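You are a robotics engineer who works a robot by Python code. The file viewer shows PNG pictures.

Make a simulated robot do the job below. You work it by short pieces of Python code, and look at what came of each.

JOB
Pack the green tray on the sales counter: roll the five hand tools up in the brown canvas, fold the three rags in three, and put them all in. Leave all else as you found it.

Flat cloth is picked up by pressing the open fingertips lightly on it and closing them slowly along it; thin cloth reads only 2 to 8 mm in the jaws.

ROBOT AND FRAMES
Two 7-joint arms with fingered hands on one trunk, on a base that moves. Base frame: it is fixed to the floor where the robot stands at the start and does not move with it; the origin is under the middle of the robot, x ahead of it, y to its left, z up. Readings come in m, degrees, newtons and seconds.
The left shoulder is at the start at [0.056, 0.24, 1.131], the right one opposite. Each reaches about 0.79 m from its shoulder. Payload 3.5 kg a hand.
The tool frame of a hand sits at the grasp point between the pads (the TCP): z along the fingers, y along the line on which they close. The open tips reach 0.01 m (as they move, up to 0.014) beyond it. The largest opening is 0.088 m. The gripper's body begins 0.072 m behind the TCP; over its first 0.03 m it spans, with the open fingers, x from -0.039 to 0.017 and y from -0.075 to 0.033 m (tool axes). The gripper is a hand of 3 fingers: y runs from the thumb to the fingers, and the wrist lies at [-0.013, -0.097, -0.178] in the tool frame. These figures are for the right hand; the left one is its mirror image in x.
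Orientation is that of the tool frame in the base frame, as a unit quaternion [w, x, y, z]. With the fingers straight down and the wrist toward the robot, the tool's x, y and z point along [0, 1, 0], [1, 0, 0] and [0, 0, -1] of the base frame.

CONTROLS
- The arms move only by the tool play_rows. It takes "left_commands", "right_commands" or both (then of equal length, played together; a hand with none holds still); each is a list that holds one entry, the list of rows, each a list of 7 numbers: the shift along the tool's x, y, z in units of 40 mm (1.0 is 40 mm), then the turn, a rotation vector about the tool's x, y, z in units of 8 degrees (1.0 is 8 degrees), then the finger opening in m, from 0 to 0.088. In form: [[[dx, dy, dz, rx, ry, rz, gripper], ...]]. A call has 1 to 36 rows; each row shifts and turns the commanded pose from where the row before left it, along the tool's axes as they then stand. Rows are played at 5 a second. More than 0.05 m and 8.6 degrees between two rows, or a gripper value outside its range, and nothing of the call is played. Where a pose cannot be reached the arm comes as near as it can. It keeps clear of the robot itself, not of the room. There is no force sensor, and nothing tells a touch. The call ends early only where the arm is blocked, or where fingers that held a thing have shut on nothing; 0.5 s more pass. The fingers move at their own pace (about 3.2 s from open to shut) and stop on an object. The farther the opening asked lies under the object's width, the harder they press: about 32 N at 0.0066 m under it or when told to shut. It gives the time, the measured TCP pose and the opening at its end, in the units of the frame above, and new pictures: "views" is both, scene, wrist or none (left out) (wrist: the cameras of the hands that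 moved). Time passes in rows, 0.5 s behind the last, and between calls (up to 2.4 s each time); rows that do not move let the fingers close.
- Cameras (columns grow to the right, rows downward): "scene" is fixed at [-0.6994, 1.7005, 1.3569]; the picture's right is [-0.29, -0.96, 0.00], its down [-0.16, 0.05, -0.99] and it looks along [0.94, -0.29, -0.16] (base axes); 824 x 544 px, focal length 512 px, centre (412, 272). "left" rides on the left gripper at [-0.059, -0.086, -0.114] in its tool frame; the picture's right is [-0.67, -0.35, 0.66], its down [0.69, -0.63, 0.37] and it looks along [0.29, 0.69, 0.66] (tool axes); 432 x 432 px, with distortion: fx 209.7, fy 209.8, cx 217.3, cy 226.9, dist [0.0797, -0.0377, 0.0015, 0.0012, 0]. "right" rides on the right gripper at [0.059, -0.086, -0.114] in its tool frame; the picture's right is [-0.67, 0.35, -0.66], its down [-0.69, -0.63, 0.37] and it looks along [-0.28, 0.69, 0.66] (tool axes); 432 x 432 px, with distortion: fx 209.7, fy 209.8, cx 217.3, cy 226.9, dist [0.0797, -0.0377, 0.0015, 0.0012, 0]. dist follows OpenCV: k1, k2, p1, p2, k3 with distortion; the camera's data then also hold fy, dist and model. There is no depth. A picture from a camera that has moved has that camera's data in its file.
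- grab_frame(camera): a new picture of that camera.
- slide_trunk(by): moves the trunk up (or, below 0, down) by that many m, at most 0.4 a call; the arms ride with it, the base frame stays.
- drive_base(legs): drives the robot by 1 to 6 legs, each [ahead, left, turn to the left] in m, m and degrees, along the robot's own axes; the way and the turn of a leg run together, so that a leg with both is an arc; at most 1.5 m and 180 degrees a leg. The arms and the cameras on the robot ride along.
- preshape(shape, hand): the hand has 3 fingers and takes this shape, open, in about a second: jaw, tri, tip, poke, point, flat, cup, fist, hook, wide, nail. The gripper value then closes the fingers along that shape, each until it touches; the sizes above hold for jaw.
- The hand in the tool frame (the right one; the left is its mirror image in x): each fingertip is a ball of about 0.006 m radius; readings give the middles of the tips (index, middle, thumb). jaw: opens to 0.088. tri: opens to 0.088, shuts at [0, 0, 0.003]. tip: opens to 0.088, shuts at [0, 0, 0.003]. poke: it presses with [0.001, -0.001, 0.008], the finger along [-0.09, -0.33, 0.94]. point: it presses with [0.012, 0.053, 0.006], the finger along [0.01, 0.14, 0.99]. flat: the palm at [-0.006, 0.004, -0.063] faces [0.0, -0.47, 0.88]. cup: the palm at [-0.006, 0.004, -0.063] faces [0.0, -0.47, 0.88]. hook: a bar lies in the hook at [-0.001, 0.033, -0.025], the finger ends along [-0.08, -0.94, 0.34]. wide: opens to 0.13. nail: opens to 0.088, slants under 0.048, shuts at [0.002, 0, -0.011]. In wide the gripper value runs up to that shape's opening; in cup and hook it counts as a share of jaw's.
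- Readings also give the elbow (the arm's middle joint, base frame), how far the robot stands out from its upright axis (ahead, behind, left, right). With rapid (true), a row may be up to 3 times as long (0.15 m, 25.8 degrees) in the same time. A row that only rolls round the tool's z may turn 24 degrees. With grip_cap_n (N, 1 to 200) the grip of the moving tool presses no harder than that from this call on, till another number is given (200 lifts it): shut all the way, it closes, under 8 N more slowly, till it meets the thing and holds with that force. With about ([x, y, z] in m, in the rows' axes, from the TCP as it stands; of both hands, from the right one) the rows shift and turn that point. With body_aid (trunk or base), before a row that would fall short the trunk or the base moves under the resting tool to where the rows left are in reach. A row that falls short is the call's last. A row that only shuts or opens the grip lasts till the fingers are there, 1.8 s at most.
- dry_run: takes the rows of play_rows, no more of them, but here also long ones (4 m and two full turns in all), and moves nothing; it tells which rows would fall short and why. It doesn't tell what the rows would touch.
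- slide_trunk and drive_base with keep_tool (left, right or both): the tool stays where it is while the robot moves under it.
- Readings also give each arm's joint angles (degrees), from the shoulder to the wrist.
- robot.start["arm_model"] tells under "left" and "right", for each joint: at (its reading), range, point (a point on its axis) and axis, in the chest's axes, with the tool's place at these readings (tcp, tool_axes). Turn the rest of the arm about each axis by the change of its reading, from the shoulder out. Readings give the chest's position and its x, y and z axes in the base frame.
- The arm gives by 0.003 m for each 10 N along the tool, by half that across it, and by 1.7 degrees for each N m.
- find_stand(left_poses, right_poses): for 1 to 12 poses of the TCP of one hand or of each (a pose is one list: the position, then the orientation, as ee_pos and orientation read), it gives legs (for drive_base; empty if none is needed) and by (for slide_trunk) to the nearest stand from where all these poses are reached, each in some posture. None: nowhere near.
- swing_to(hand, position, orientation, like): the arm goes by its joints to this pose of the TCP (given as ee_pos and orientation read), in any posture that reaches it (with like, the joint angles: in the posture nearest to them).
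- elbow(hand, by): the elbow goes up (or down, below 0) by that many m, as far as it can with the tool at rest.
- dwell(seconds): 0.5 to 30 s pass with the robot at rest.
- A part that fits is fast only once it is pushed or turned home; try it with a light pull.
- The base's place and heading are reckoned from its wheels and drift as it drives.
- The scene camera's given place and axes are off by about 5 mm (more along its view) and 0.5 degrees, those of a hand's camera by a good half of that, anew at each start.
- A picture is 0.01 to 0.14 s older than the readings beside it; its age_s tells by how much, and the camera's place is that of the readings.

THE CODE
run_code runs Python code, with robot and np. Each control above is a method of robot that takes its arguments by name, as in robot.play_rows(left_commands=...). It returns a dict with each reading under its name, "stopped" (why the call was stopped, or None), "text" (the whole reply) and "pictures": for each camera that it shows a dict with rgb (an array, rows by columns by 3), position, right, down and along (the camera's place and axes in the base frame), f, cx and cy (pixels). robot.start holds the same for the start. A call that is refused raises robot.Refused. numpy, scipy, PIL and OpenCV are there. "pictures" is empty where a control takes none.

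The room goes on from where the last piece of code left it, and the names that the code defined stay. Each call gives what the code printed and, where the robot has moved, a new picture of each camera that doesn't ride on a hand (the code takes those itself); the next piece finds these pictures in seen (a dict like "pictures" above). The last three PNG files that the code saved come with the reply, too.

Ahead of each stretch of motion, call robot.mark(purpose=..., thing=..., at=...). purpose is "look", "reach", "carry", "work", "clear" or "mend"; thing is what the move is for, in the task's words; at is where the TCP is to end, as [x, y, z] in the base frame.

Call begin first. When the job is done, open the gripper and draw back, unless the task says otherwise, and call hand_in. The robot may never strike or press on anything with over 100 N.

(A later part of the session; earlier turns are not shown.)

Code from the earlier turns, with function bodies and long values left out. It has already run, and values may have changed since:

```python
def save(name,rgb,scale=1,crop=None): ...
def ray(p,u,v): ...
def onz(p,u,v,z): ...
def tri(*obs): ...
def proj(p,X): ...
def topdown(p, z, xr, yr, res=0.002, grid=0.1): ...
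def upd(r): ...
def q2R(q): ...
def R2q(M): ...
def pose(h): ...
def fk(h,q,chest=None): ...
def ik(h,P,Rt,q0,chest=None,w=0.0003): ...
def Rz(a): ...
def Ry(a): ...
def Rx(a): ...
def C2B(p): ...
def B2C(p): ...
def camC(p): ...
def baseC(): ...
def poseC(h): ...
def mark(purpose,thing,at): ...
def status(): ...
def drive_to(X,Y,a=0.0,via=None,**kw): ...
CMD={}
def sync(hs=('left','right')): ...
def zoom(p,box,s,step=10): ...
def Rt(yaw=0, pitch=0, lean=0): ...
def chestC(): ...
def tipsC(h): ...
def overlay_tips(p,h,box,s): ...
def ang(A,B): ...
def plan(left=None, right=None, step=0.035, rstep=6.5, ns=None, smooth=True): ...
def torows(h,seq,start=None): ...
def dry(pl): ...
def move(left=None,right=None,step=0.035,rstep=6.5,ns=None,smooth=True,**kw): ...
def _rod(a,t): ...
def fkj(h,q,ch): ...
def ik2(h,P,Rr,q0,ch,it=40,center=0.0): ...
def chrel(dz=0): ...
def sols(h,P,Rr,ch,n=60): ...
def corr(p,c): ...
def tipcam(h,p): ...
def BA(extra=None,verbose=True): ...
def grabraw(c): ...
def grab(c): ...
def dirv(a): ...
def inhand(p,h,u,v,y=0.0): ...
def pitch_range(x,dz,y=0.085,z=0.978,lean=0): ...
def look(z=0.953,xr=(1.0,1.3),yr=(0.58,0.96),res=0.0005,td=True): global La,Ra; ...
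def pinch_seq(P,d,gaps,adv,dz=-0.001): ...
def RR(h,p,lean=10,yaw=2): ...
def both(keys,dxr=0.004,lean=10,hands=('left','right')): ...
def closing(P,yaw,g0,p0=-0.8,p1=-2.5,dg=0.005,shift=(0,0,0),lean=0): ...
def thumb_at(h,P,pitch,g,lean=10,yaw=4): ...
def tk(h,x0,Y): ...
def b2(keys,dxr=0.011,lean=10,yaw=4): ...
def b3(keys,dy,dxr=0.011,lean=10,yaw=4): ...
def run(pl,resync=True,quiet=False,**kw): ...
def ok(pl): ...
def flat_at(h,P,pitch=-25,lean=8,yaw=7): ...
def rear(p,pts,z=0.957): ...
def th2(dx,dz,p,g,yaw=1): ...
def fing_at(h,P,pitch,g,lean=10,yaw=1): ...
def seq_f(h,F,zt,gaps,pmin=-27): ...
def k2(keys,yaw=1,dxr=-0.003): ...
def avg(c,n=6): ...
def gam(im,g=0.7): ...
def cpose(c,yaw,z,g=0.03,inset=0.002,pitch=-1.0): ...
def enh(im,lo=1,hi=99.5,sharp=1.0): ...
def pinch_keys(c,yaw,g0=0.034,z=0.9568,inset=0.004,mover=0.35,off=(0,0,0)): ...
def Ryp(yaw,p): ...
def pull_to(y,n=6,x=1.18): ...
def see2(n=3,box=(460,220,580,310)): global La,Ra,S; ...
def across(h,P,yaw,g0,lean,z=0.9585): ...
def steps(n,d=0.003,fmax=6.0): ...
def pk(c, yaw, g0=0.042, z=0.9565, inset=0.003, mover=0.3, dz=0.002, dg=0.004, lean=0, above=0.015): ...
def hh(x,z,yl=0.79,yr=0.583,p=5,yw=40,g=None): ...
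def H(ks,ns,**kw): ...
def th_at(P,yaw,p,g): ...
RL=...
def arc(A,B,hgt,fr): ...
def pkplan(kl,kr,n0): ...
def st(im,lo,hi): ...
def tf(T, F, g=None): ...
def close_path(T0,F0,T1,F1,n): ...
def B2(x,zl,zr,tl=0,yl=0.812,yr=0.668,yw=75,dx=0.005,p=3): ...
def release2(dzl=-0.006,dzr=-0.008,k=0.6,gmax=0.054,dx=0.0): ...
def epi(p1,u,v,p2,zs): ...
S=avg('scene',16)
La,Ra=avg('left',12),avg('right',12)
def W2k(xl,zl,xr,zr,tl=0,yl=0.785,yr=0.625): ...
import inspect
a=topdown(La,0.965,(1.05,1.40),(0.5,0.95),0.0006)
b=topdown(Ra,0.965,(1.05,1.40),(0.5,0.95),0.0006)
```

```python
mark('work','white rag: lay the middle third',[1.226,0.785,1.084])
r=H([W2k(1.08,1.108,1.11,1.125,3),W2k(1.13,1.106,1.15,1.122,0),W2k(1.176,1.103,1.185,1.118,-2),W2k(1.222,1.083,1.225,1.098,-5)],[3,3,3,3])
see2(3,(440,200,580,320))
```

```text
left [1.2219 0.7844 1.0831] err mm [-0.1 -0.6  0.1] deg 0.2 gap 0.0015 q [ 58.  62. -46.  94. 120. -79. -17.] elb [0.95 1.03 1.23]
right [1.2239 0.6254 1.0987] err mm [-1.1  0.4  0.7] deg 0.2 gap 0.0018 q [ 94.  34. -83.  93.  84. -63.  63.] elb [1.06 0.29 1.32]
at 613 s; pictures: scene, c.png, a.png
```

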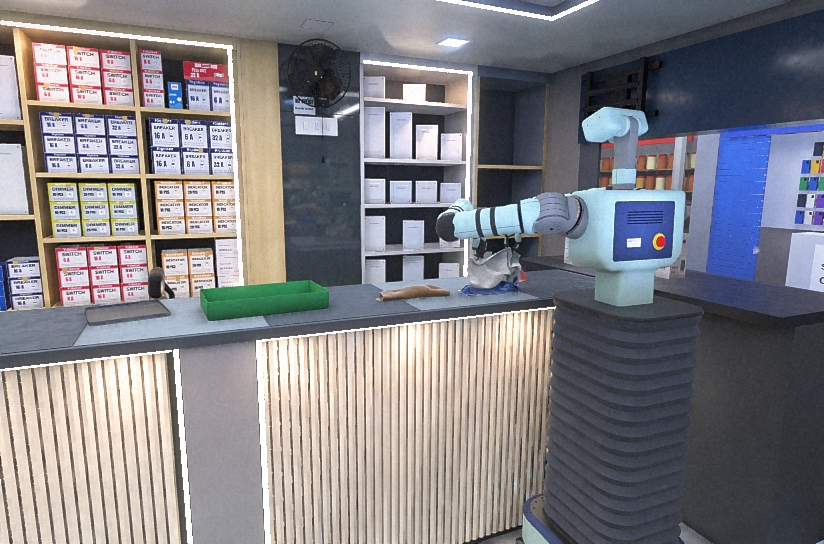

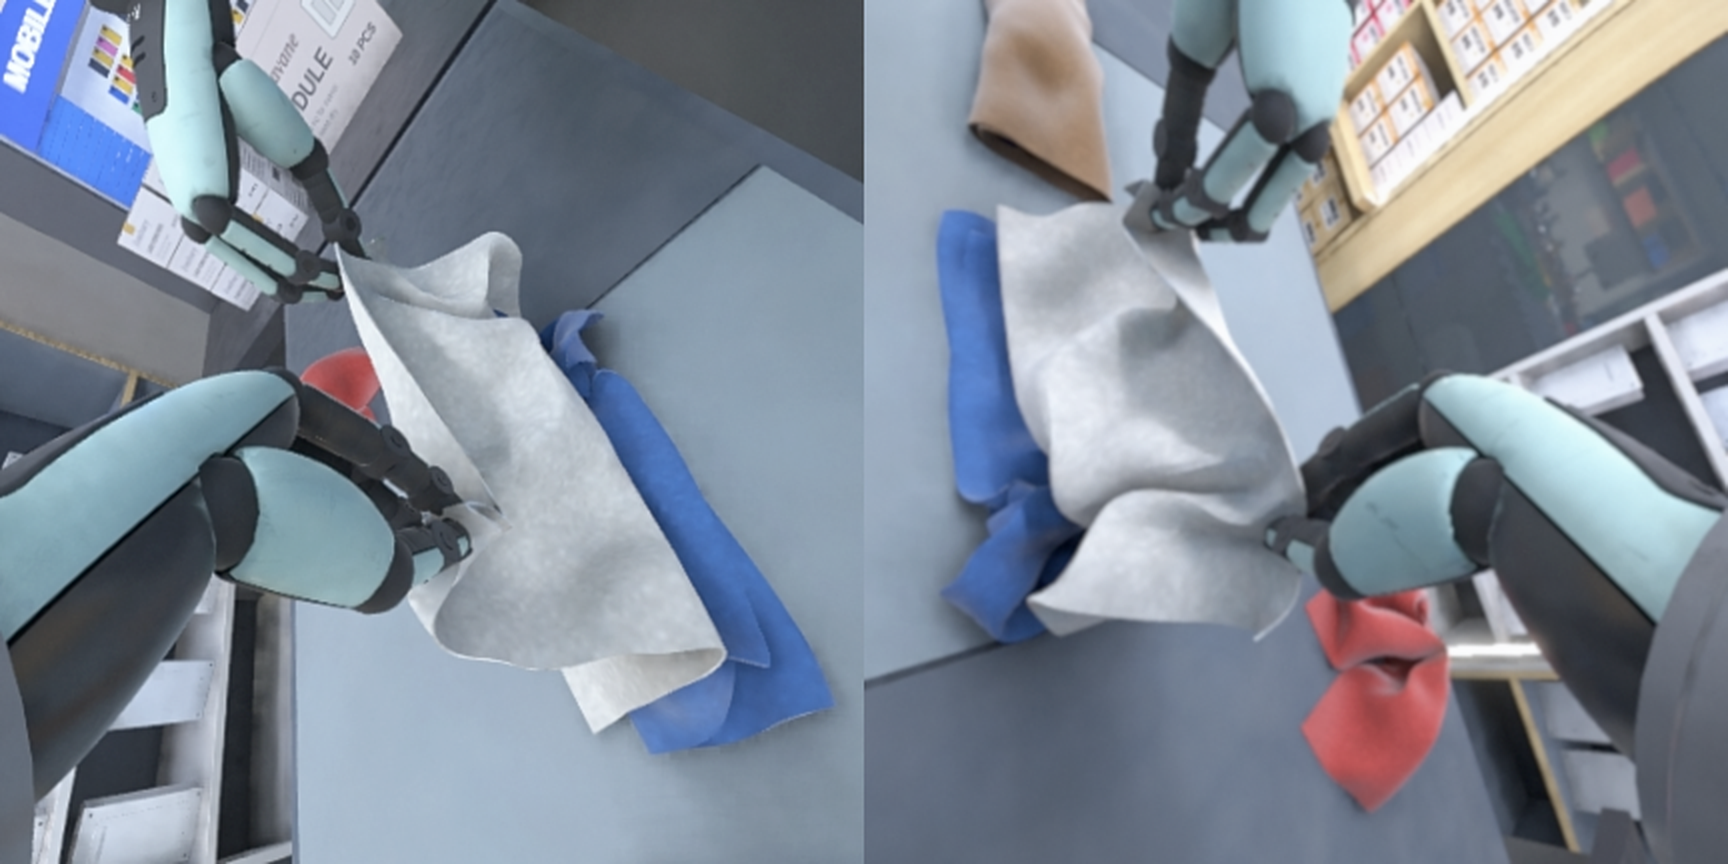

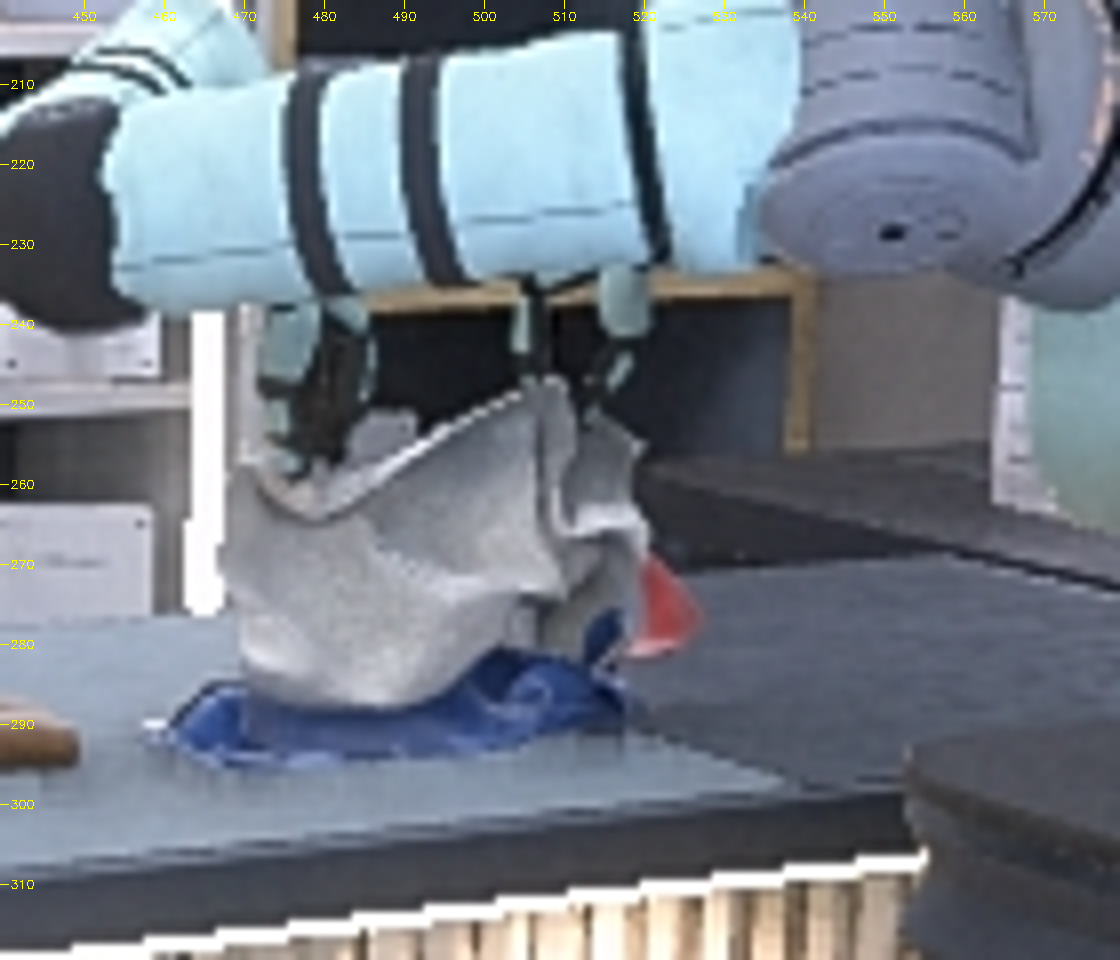

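```python
print('fold left end',tri((La,724/2,652/2),(Ra,(1000-864)/2,208/2)))
print('hem corner',onz(La,596/2,733/2,0.957),onz(La,596/2,733/2,0.965))
for z in (0.975,0.99,1.005):
    print(z,[np.round(onz(La,u/2,v/2,z),3)[:2] for u,v in[(724,652),(660,530),(600,420),(535,325)]],[np.round(onz(Ra,(u-864)/2,v/2,z),3)[:2] for u,v in[(1000,208),(1005,340),(1045,450),(1055,500),(1030,600)]])
a=topdown(La,0.98,(1.08,1.36),(0.52,0.92),0.0005);b=topdown(Ra,0.98,(1.08,1.36),(0.52,0.92),0.0005)
save('b.png',np.hstack([np.array(a),np.array(b)]))
```

```text
fold left end (array([1.1817, 0.8328, 0.9909]), [0.0016320697524251078, 0.0016320697524254903])
hem corner [1.2589 0.8497 0.957 ] [1.2547 0.8495 0.965 ]
0.975 [array([1.184, 0.832]), array([1.182, 0.78 ]), array([1.182, 0.712]), array([1.19 , 0.619])] [array([1.188, 0.849]), array([1.183, 0.762]), array([1.196, 0.701]), array([1.197, 0.674]), array([1.183, 0.629])]
0.99 [array([1.18 , 0.833]), array([1.179, 0.784]), array([1.178, 0.721]), array([1.186, 0.634])] [array([1.184, 0.834]), array([1.179, 0.753]), array([1.19 , 0.696]), array([1.192, 0.671]), array([1.179, 0.628])]
1.005 [array([1.177, 0.834]), array([1.175, 0.789]), array([1.175, 0.73 ]), array([1.182, 0.65 ])] [array([1.179, 0.819]), array([1.175, 0.744]), array([1.185, 0.69 ]), array([1.187, 0.667]), array([1.175, 0.627])]
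at 613 s; pictures: b.png
```

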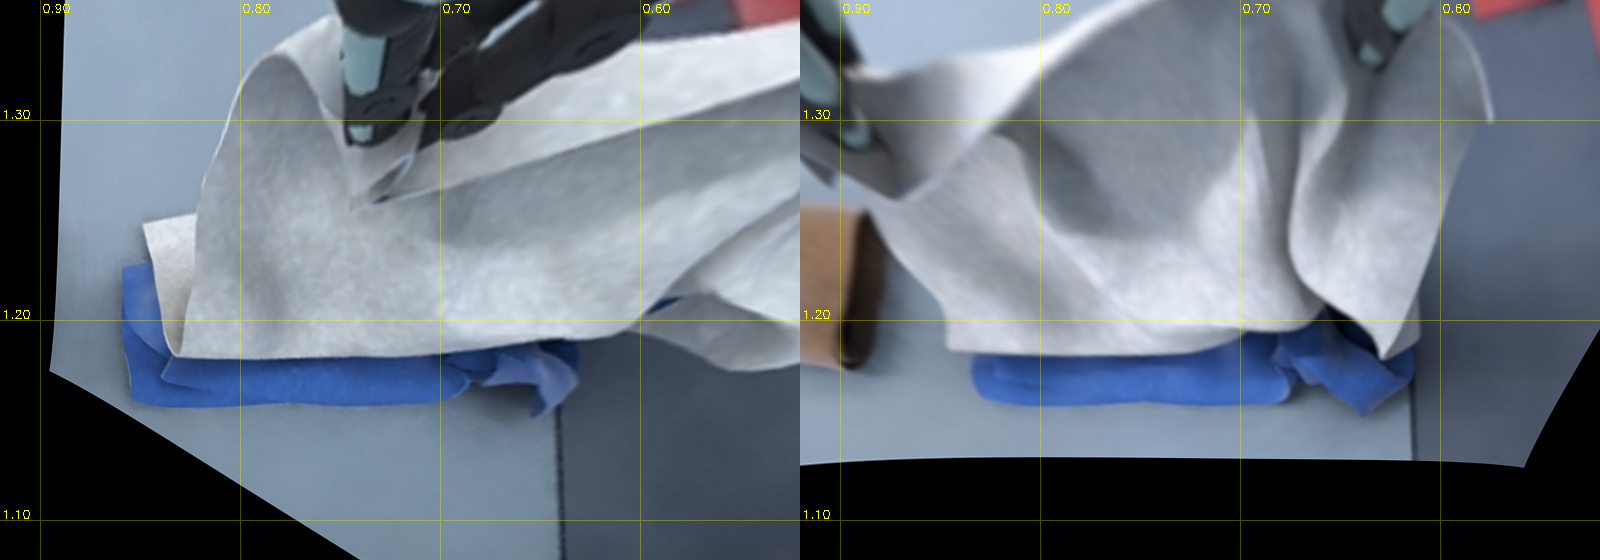

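```python
mark('work','white rag: lay the top third',[1.2,0.785,1.002])
r=H([W2k(1.257,1.05,1.257,1.068,-8),W2k(1.268,1.026,1.268,1.046,-8),W2k(1.252,1.013,1.252,1.035,-6),W2k(1.226,1.006,1.226,1.03,-3)],[3,2,2,2])
see2(3,(440,200,580,320))
a=topdown(La,0.99,(1.08,1.36),(0.52,0.92),0.0005);b=topdown(Ra,0.99,(1.08,1.36),(0.52,0.92),0.0005)
save('b.png',np.hstack([np.array(a),np.array(b)]))
```

```text
left [1.2257 0.7845 1.0058] err mm [-0.3 -0.5 -0.2] deg 0.2 gap 0.0015 q [ 52.  56. -47.  88. 115. -75. -24.] elb [0.95 1.02 1.19]
right [1.225  0.625  1.0306] err mm [-1.   0.   0.6] deg 0.2 gap 0.0018 q [ 86.  31. -85.  90.  77. -58.  62.] elb [1.06 0.29 1.28]
at 615 s; pictures: scene, c.png, a.png, b.png
```

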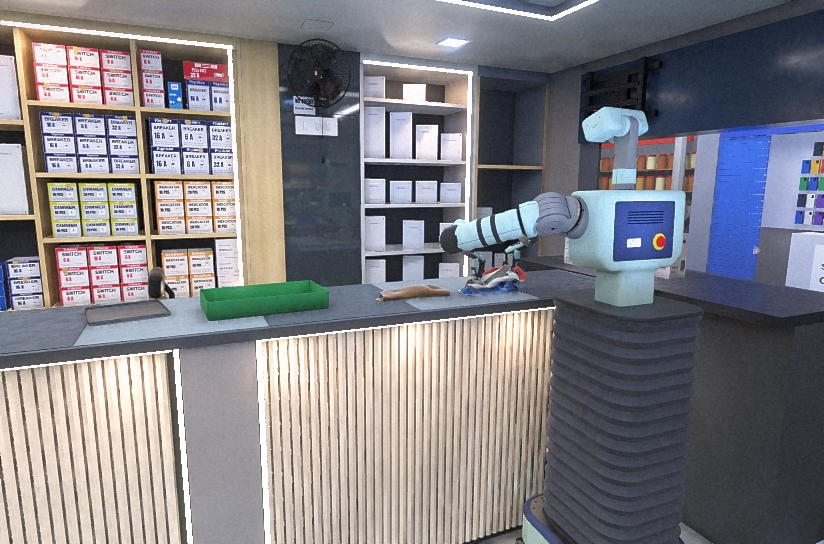

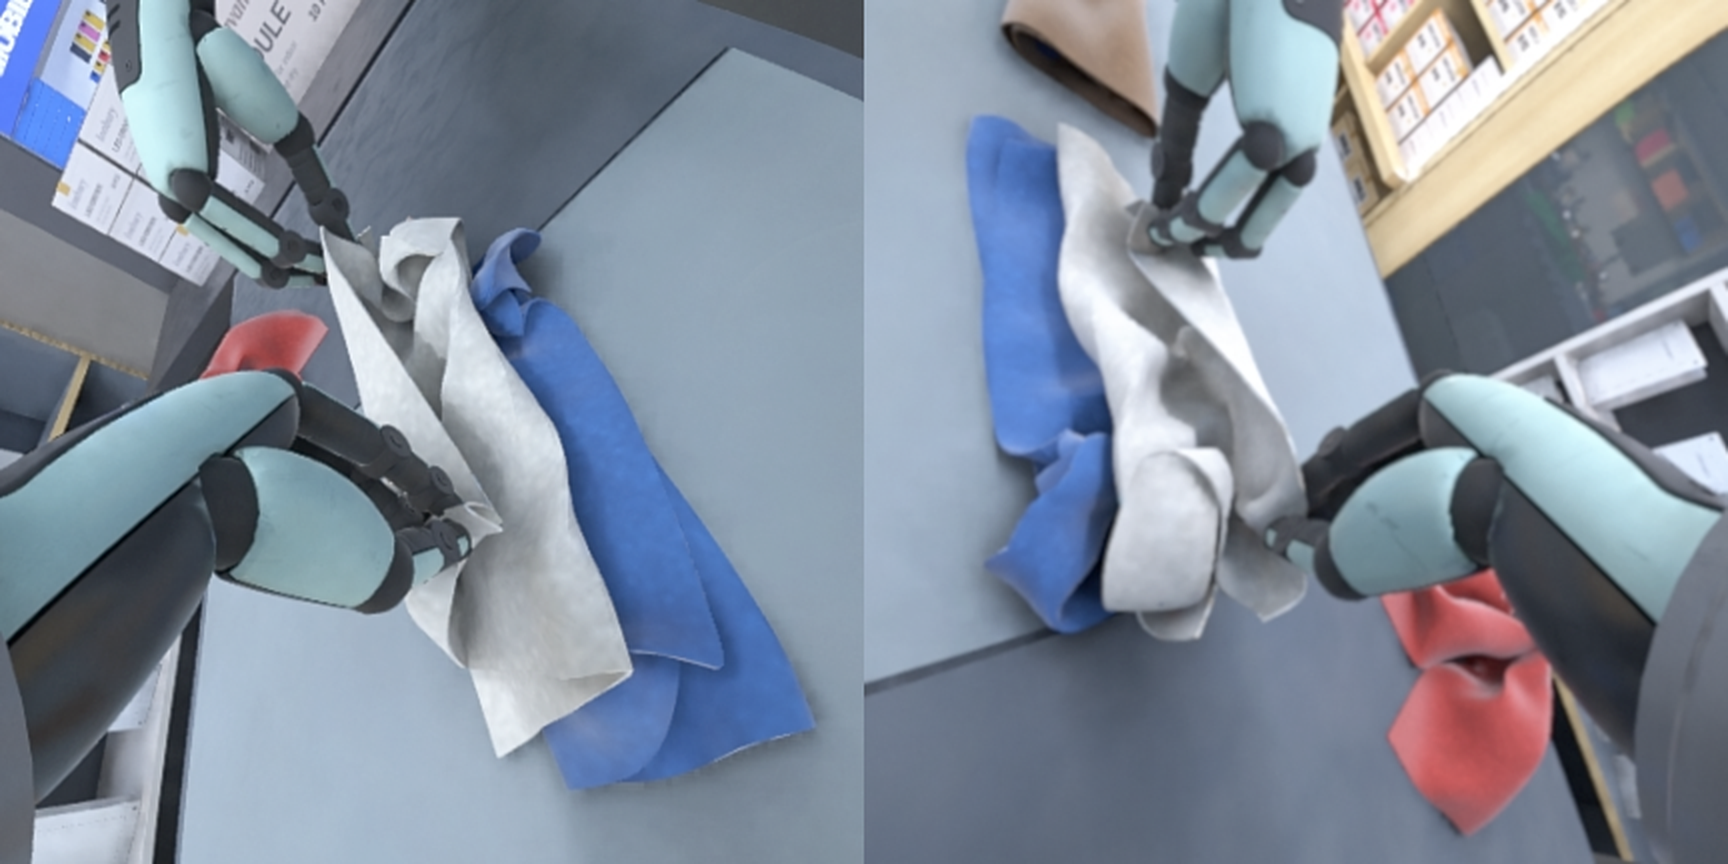

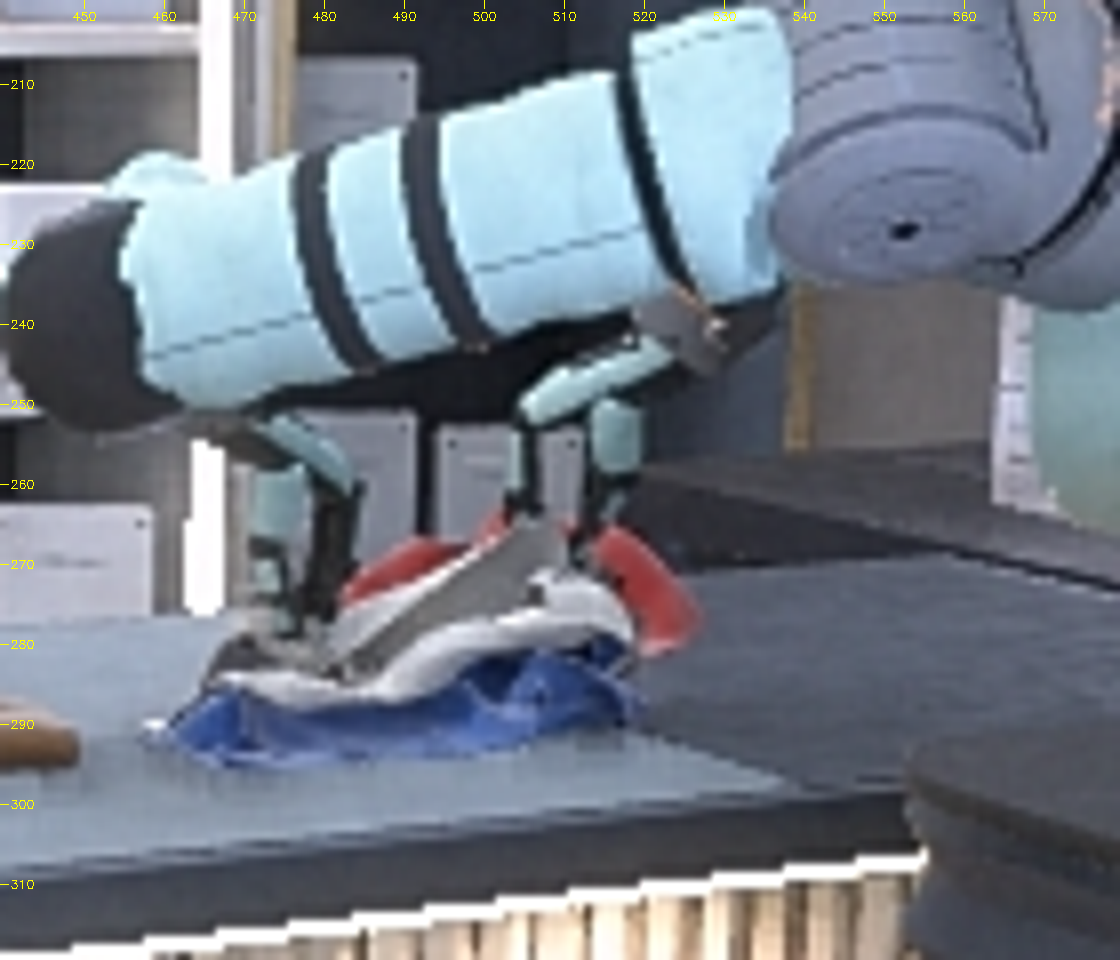

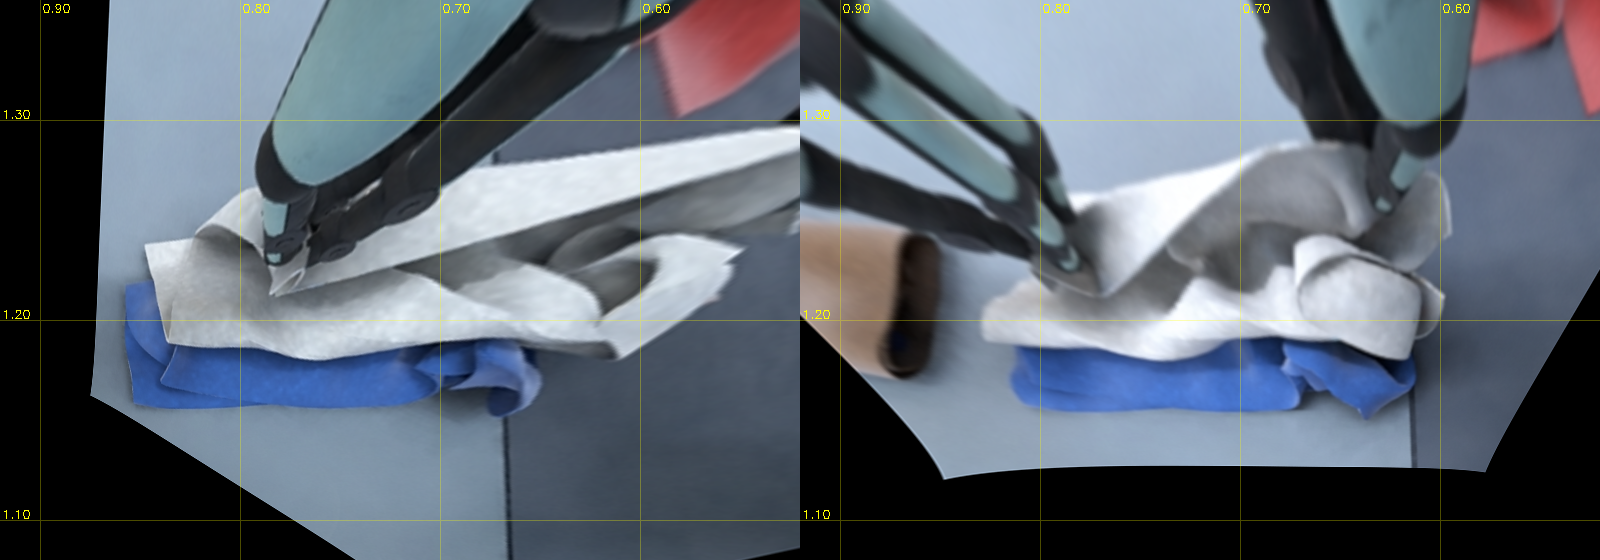

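```python
r=H([W2k(1.205,1.002,1.205,1.028,-8),W2k(1.192,0.998,1.192,1.023,-10)],[2,2])
see2(3,(440,200,580,320))
a=topdown(La,0.99,(1.08,1.36),(0.52,0.92),0.0005);b=topdown(Ra,0.99,(1.08,1.36),(0.52,0.92),0.0005)
save('b.png',np.hstack([np.array(a),np.array(b)]))
```

```text
left [1.1916 0.7838 0.9987] err mm [-0.4 -1.2  0.7] deg 0.4 gap 0.0015 q [ 43.  62. -45. 102. 104. -65. -22.] elb [0.92 1.04 1.18]
right [1.1913 0.6251 1.0239] err mm [-0.7  0.1  0.9] deg 0.2 gap 0.0018 q [ 85.  32. -87. 102.  61. -64.  79.] elb [1.06 0.28 1.27]
at 616 s; pictures: scene, c.png, a.png, b.png
```

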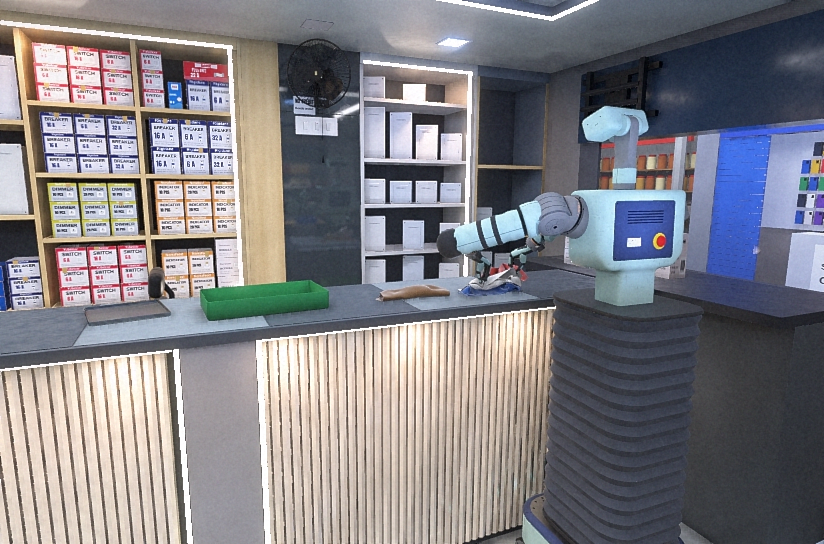

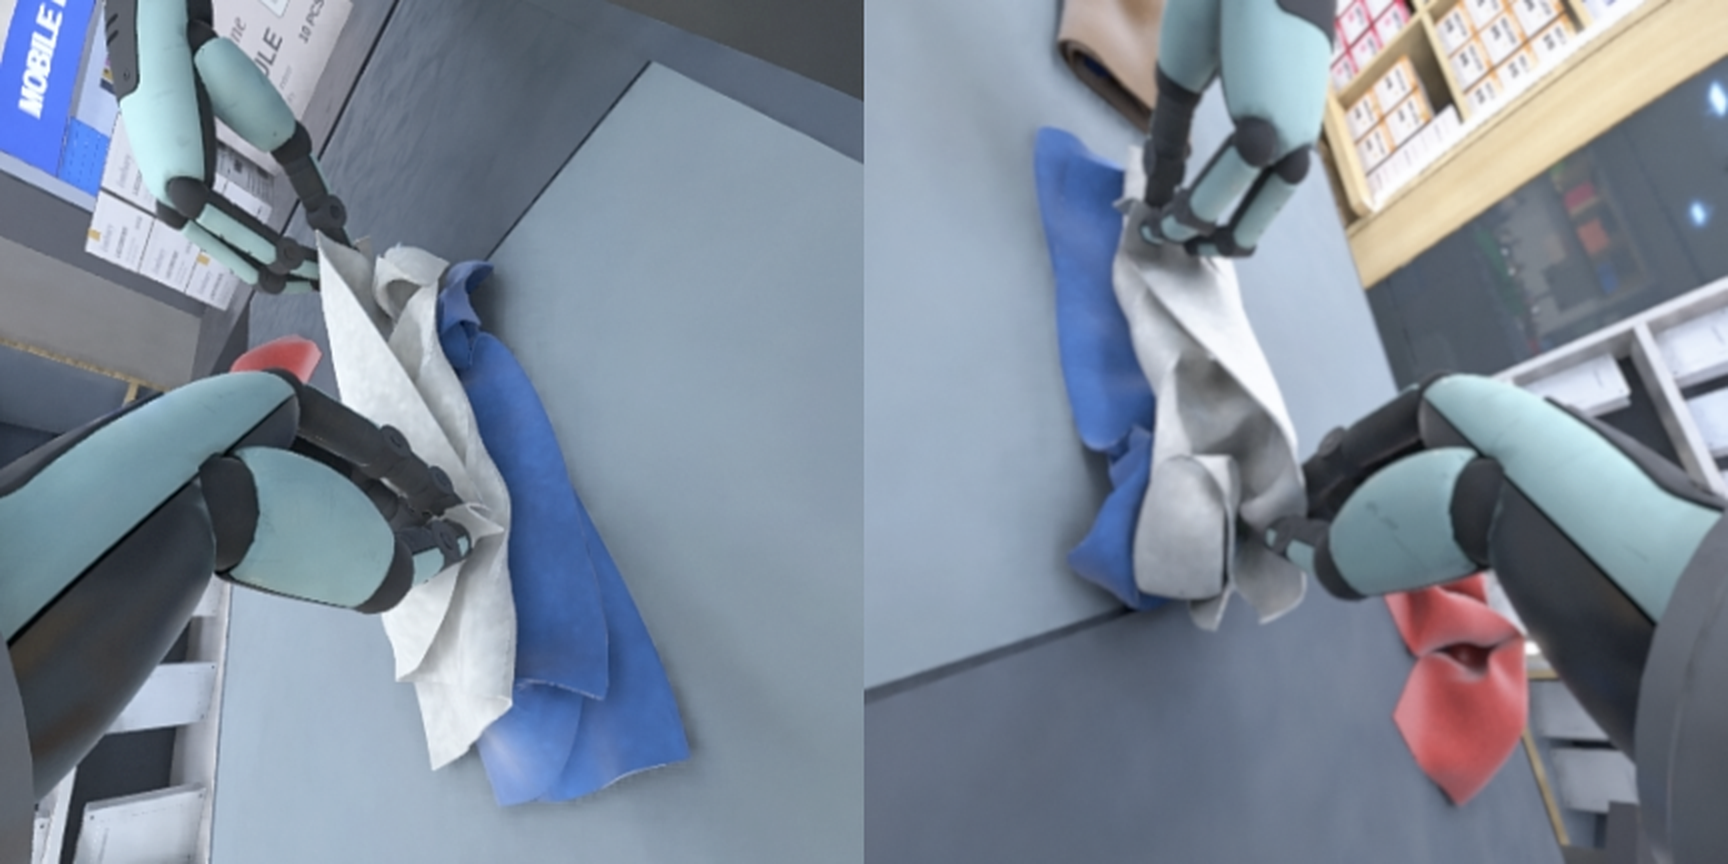

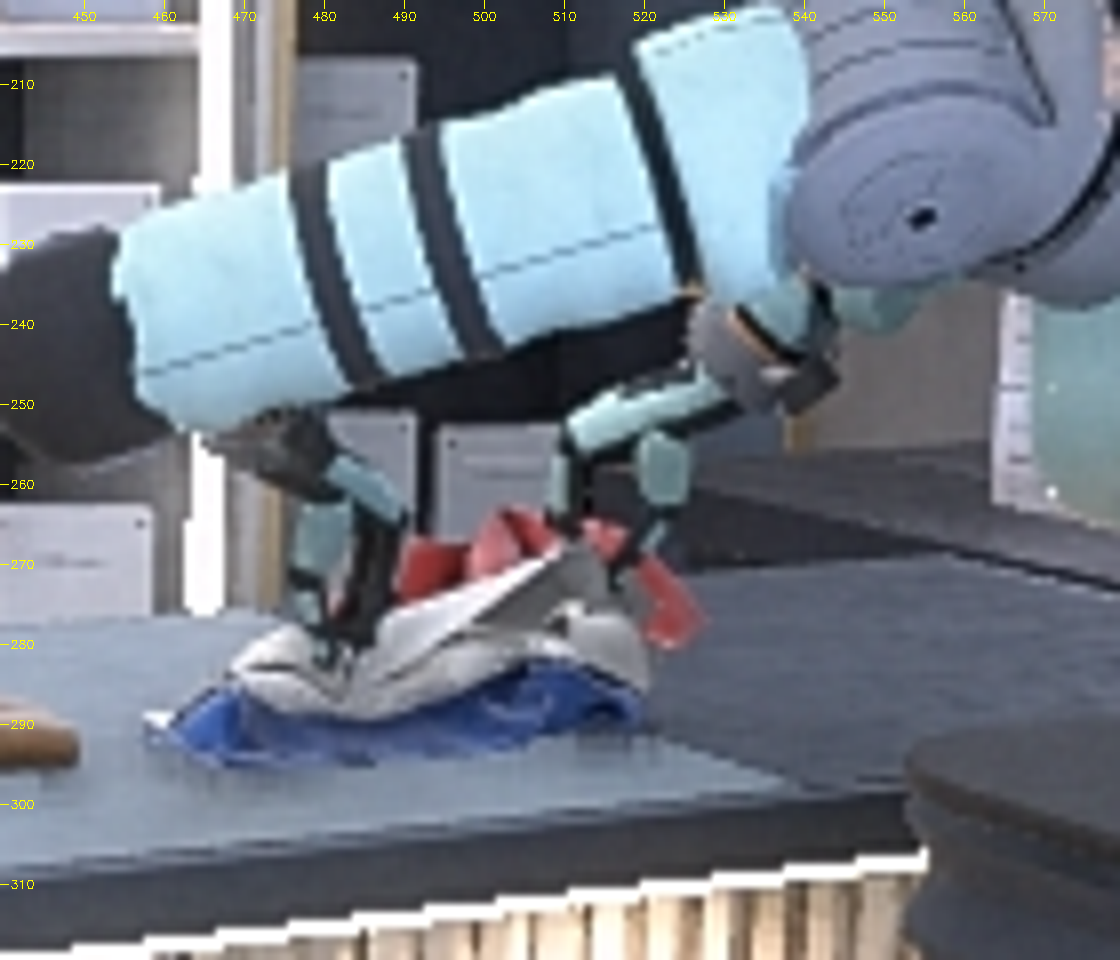

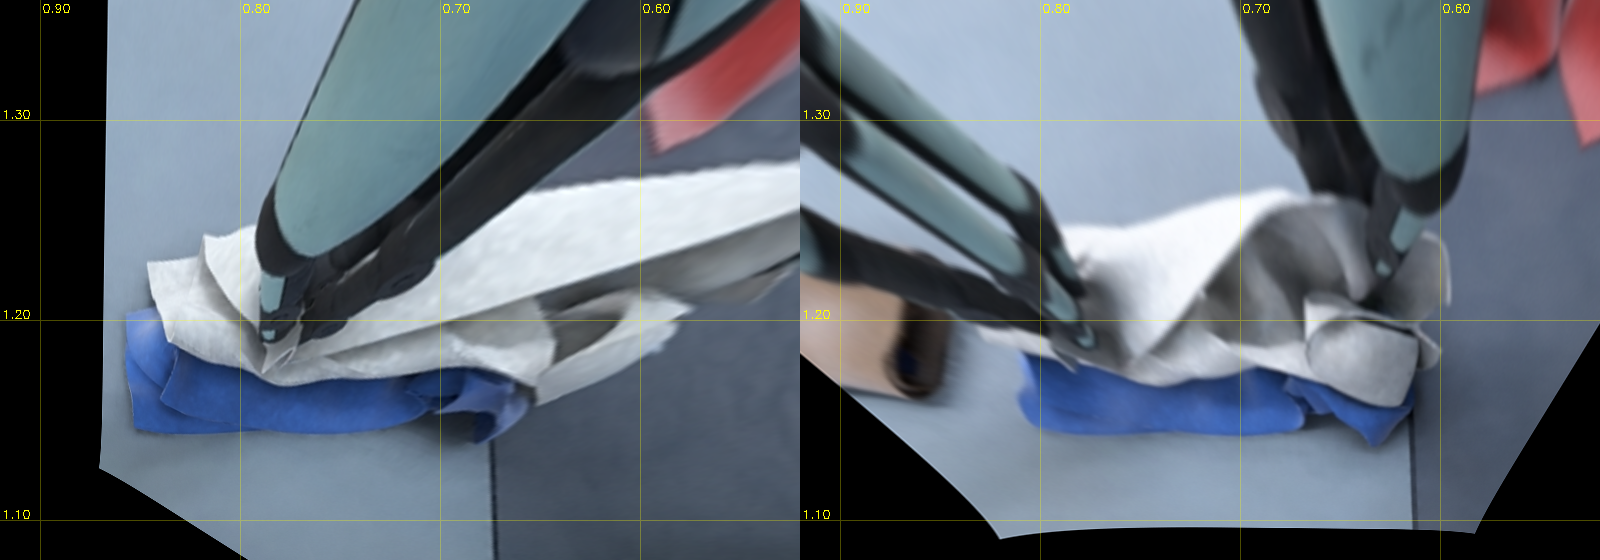

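```python
mark('clear','white rag: let go',[1.18,0.84,1.08])
l,r_=release2(-0.005,-0.006,k=0.65,gmax=0.054)
pl=plan(left=l,right=r_,ns=[1]*len(l),smooth=False)
if ok(pl): run(pl)
PL=CMD['left'][0];PR=CMD['right'][0]
pl=plan(left=[(PL+[0,0.008,0.03],None,0.054),([1.17,0.86,1.09],RL(-70,0,12),0.05)],right=[(PR+[-0.015,-0.004,0.03],None,0.054),([1.16,0.56,1.10],RL(50,0,10),0.05)],ns=[2,3])
if ok(pl): run(pl)
see2(3,(440,200,580,320))
a=topdown(La,0.985,(1.08,1.36),(0.52,0.92),0.0005);b=topdown(Ra,0.985,(1.08,1.36),(0.52,0.92),0.0005)
save('b.png',np.hstack([np.array(a),np.array(b)]))
```

```text
left [1.1827 0.8178 0.9931] err mm [-0.1 -1.   0.1] deg 0.2 gap 0.0513 q [ 39.  66. -42. 102. 108. -64. -28.] elb [0.9  1.06 1.19]
right [1.165  0.602  1.0177] err mm [-0.9  0.6  0.7] deg 0.2 gap 0.0528 q [ 82.  37. -87. 110.  58. -68.  83.] elb [1.05 0.26 1.26]
left [1.1698 0.86   1.0907] err mm [-0.2  0.   0.7] deg 0.2 gap 0.0504 q [ 57.  74. -47. 100. 127. -87.  -9.] elb [0.91 1.07 1.27]
right [1.1591 0.5601 1.1005] err mm [-0.9  0.1  0.5] deg 0.5 gap 0.0507 q [ 94.  46. -84. 106. 100. -66.  53.] elb [1.04 0.23 1.34]
at 620 s; pictures: scene, c.png, a.png, b.png
```

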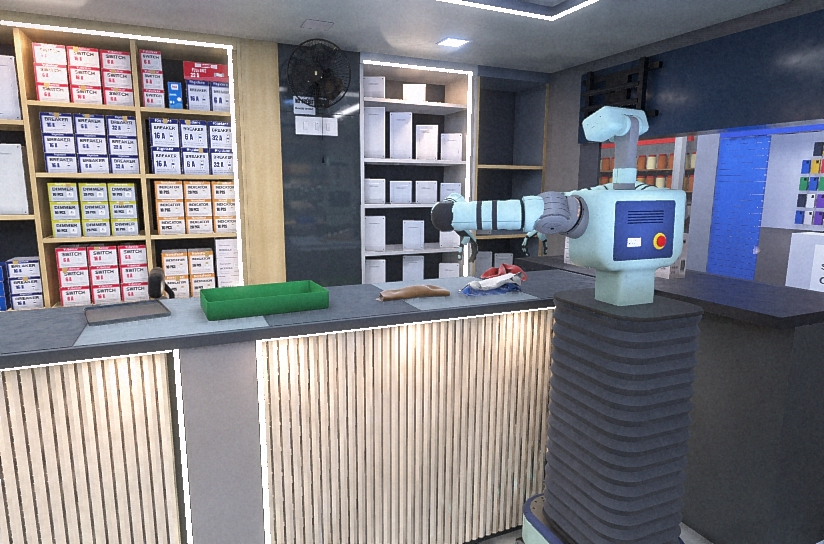

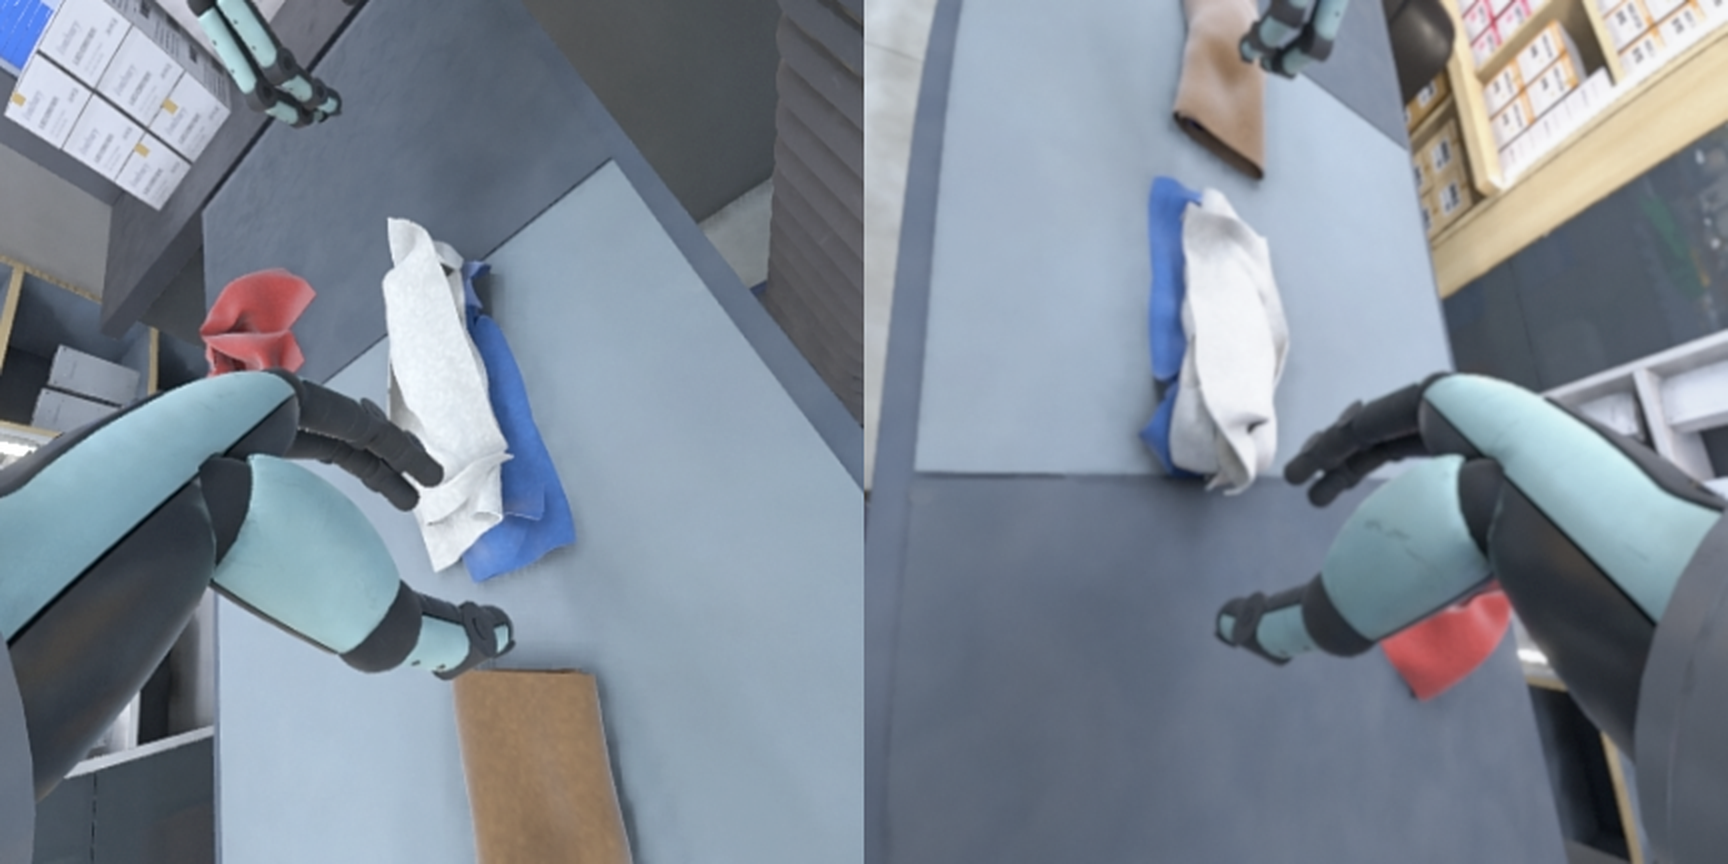

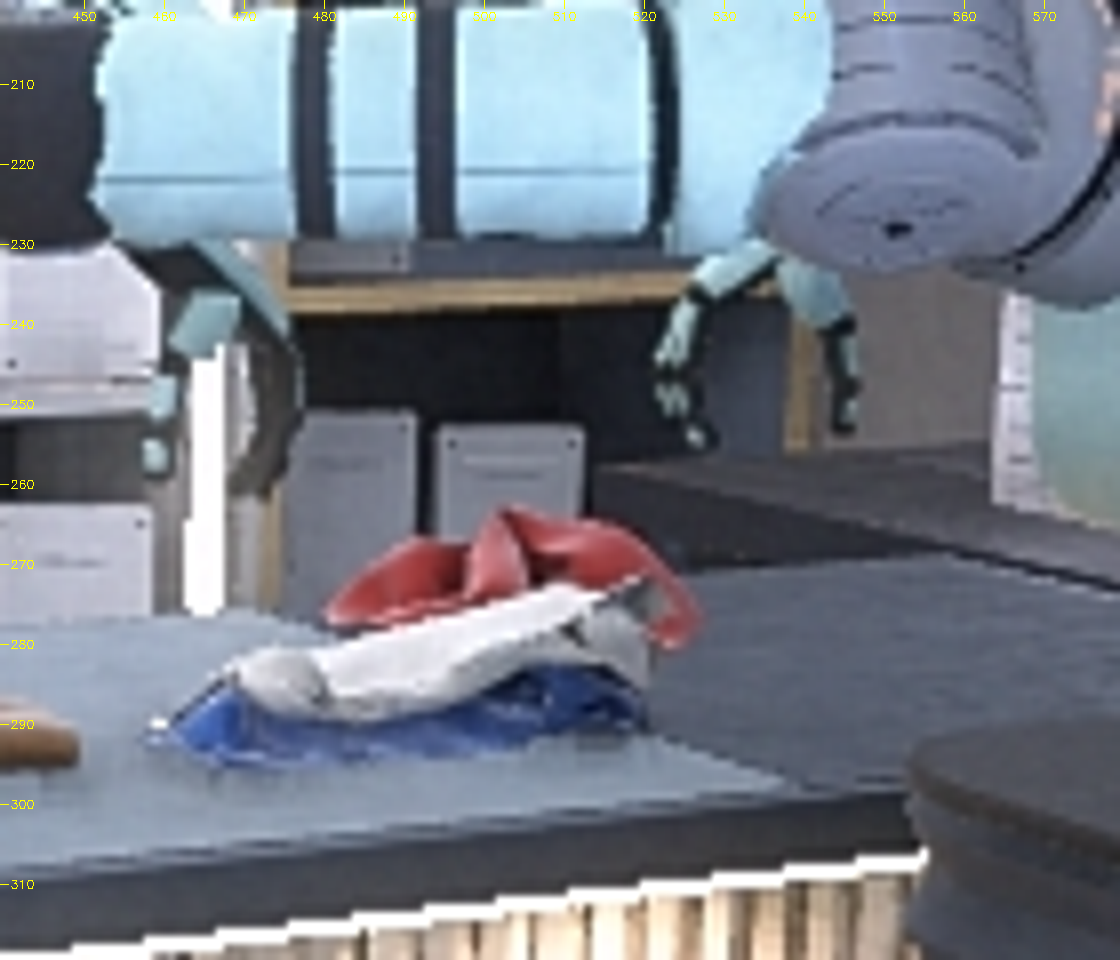

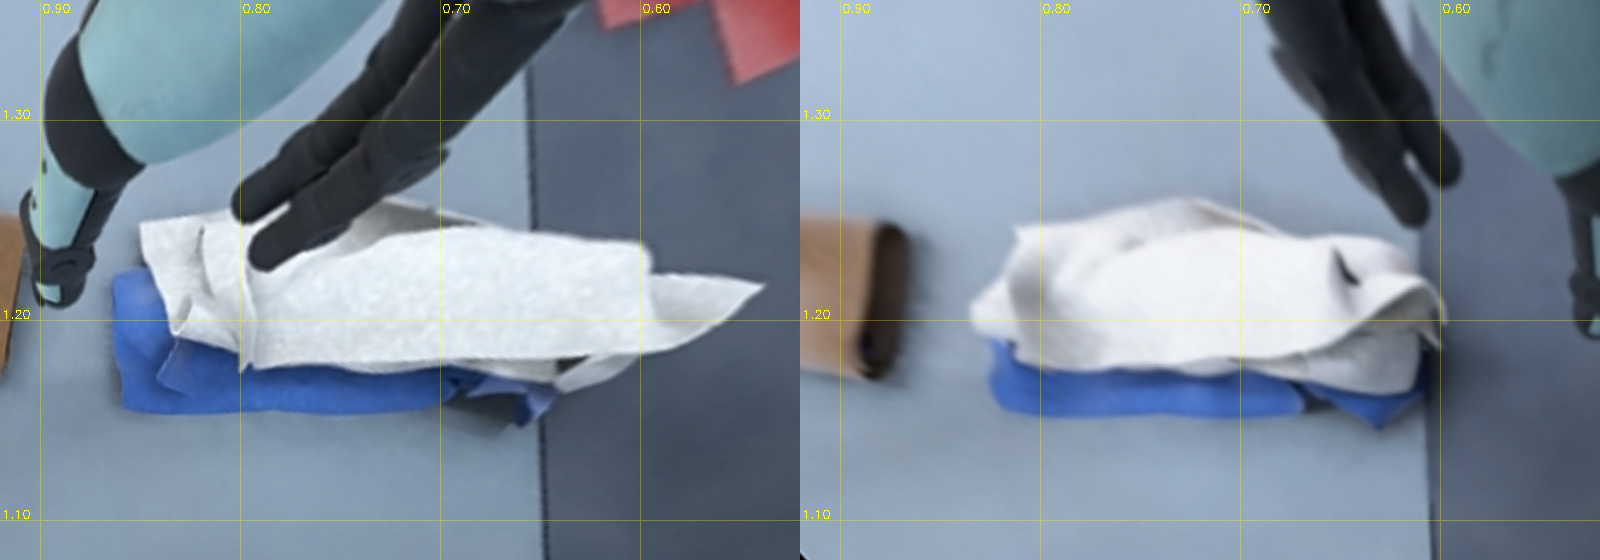

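```python
save('a.png',zoom(La,(90,120,180,200),10))
save('b.png',zoom(S,(475,255,535,290),16))
```

```text
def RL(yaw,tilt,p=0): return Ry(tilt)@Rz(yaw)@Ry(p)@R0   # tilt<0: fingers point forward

at 620 s; pictures: a.png, b.png
```

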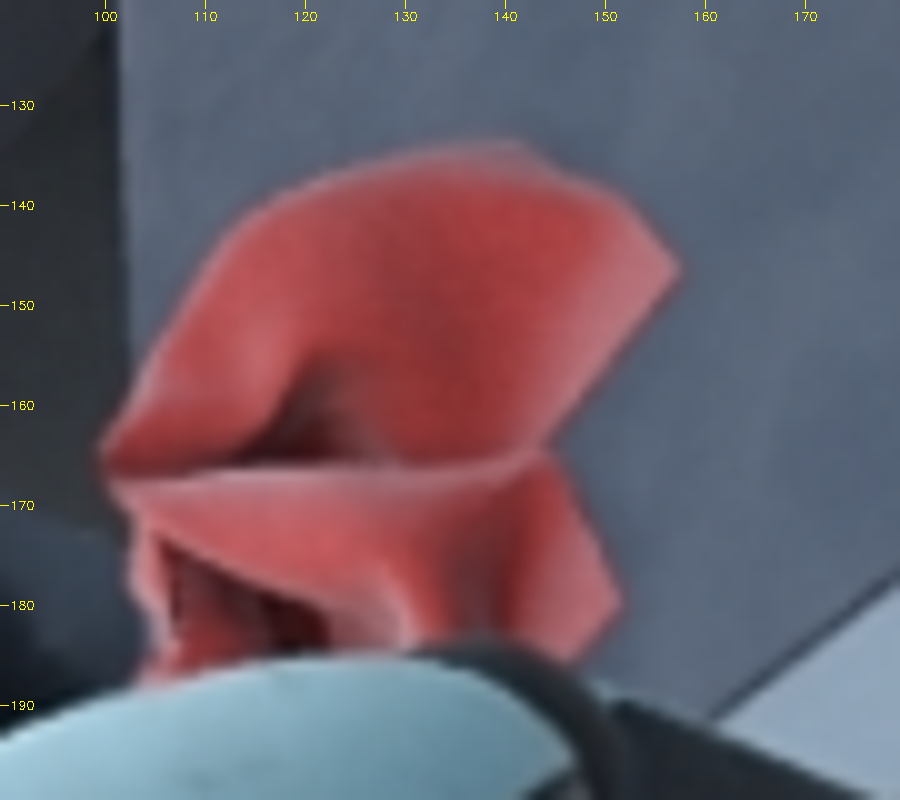

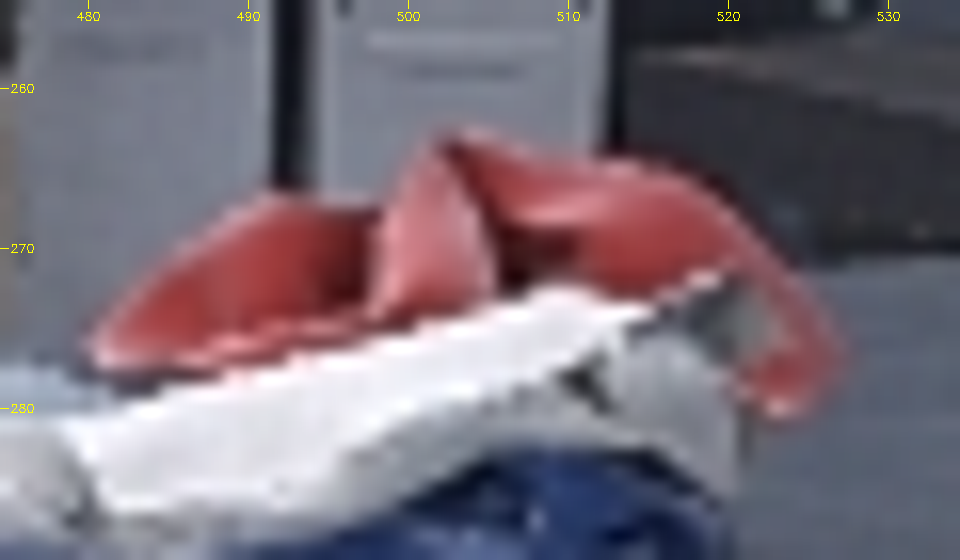

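```python
mark('reach','red rag',[1.29,0.39,1.08])
r=drive_to(0.735,0.455,0.0)
print(r['stopped'],baseC())
pl=plan(left=[([1.29,0.64,1.09],RL(-20,0,0),0.05)],right=[([1.29,0.385,1.08],RL(15,0,0),0.05)])
if ok(pl): run(pl)
see2(3,(470,230,570,300))
```

```text
None [0.7346 0.4544 0.05  ]
left [1.2899 0.6428 1.0899] err mm [-0.1  2.8 -0.1] deg 0.4 gap 0.0504 q [ 66.  59. -56.  99.  84. -74.  56.] elb [1.   0.89 1.25]
right [1.2891 0.3876 1.0805] err mm [-0.9  2.6  0.5] deg 0.3 gap 0.0507 q [ 91.  46. -87.  95.  80. -66.  83.] elb [1.05 0.11 1.32]
at 624 s; pictures: scene, c.png, a.png
```

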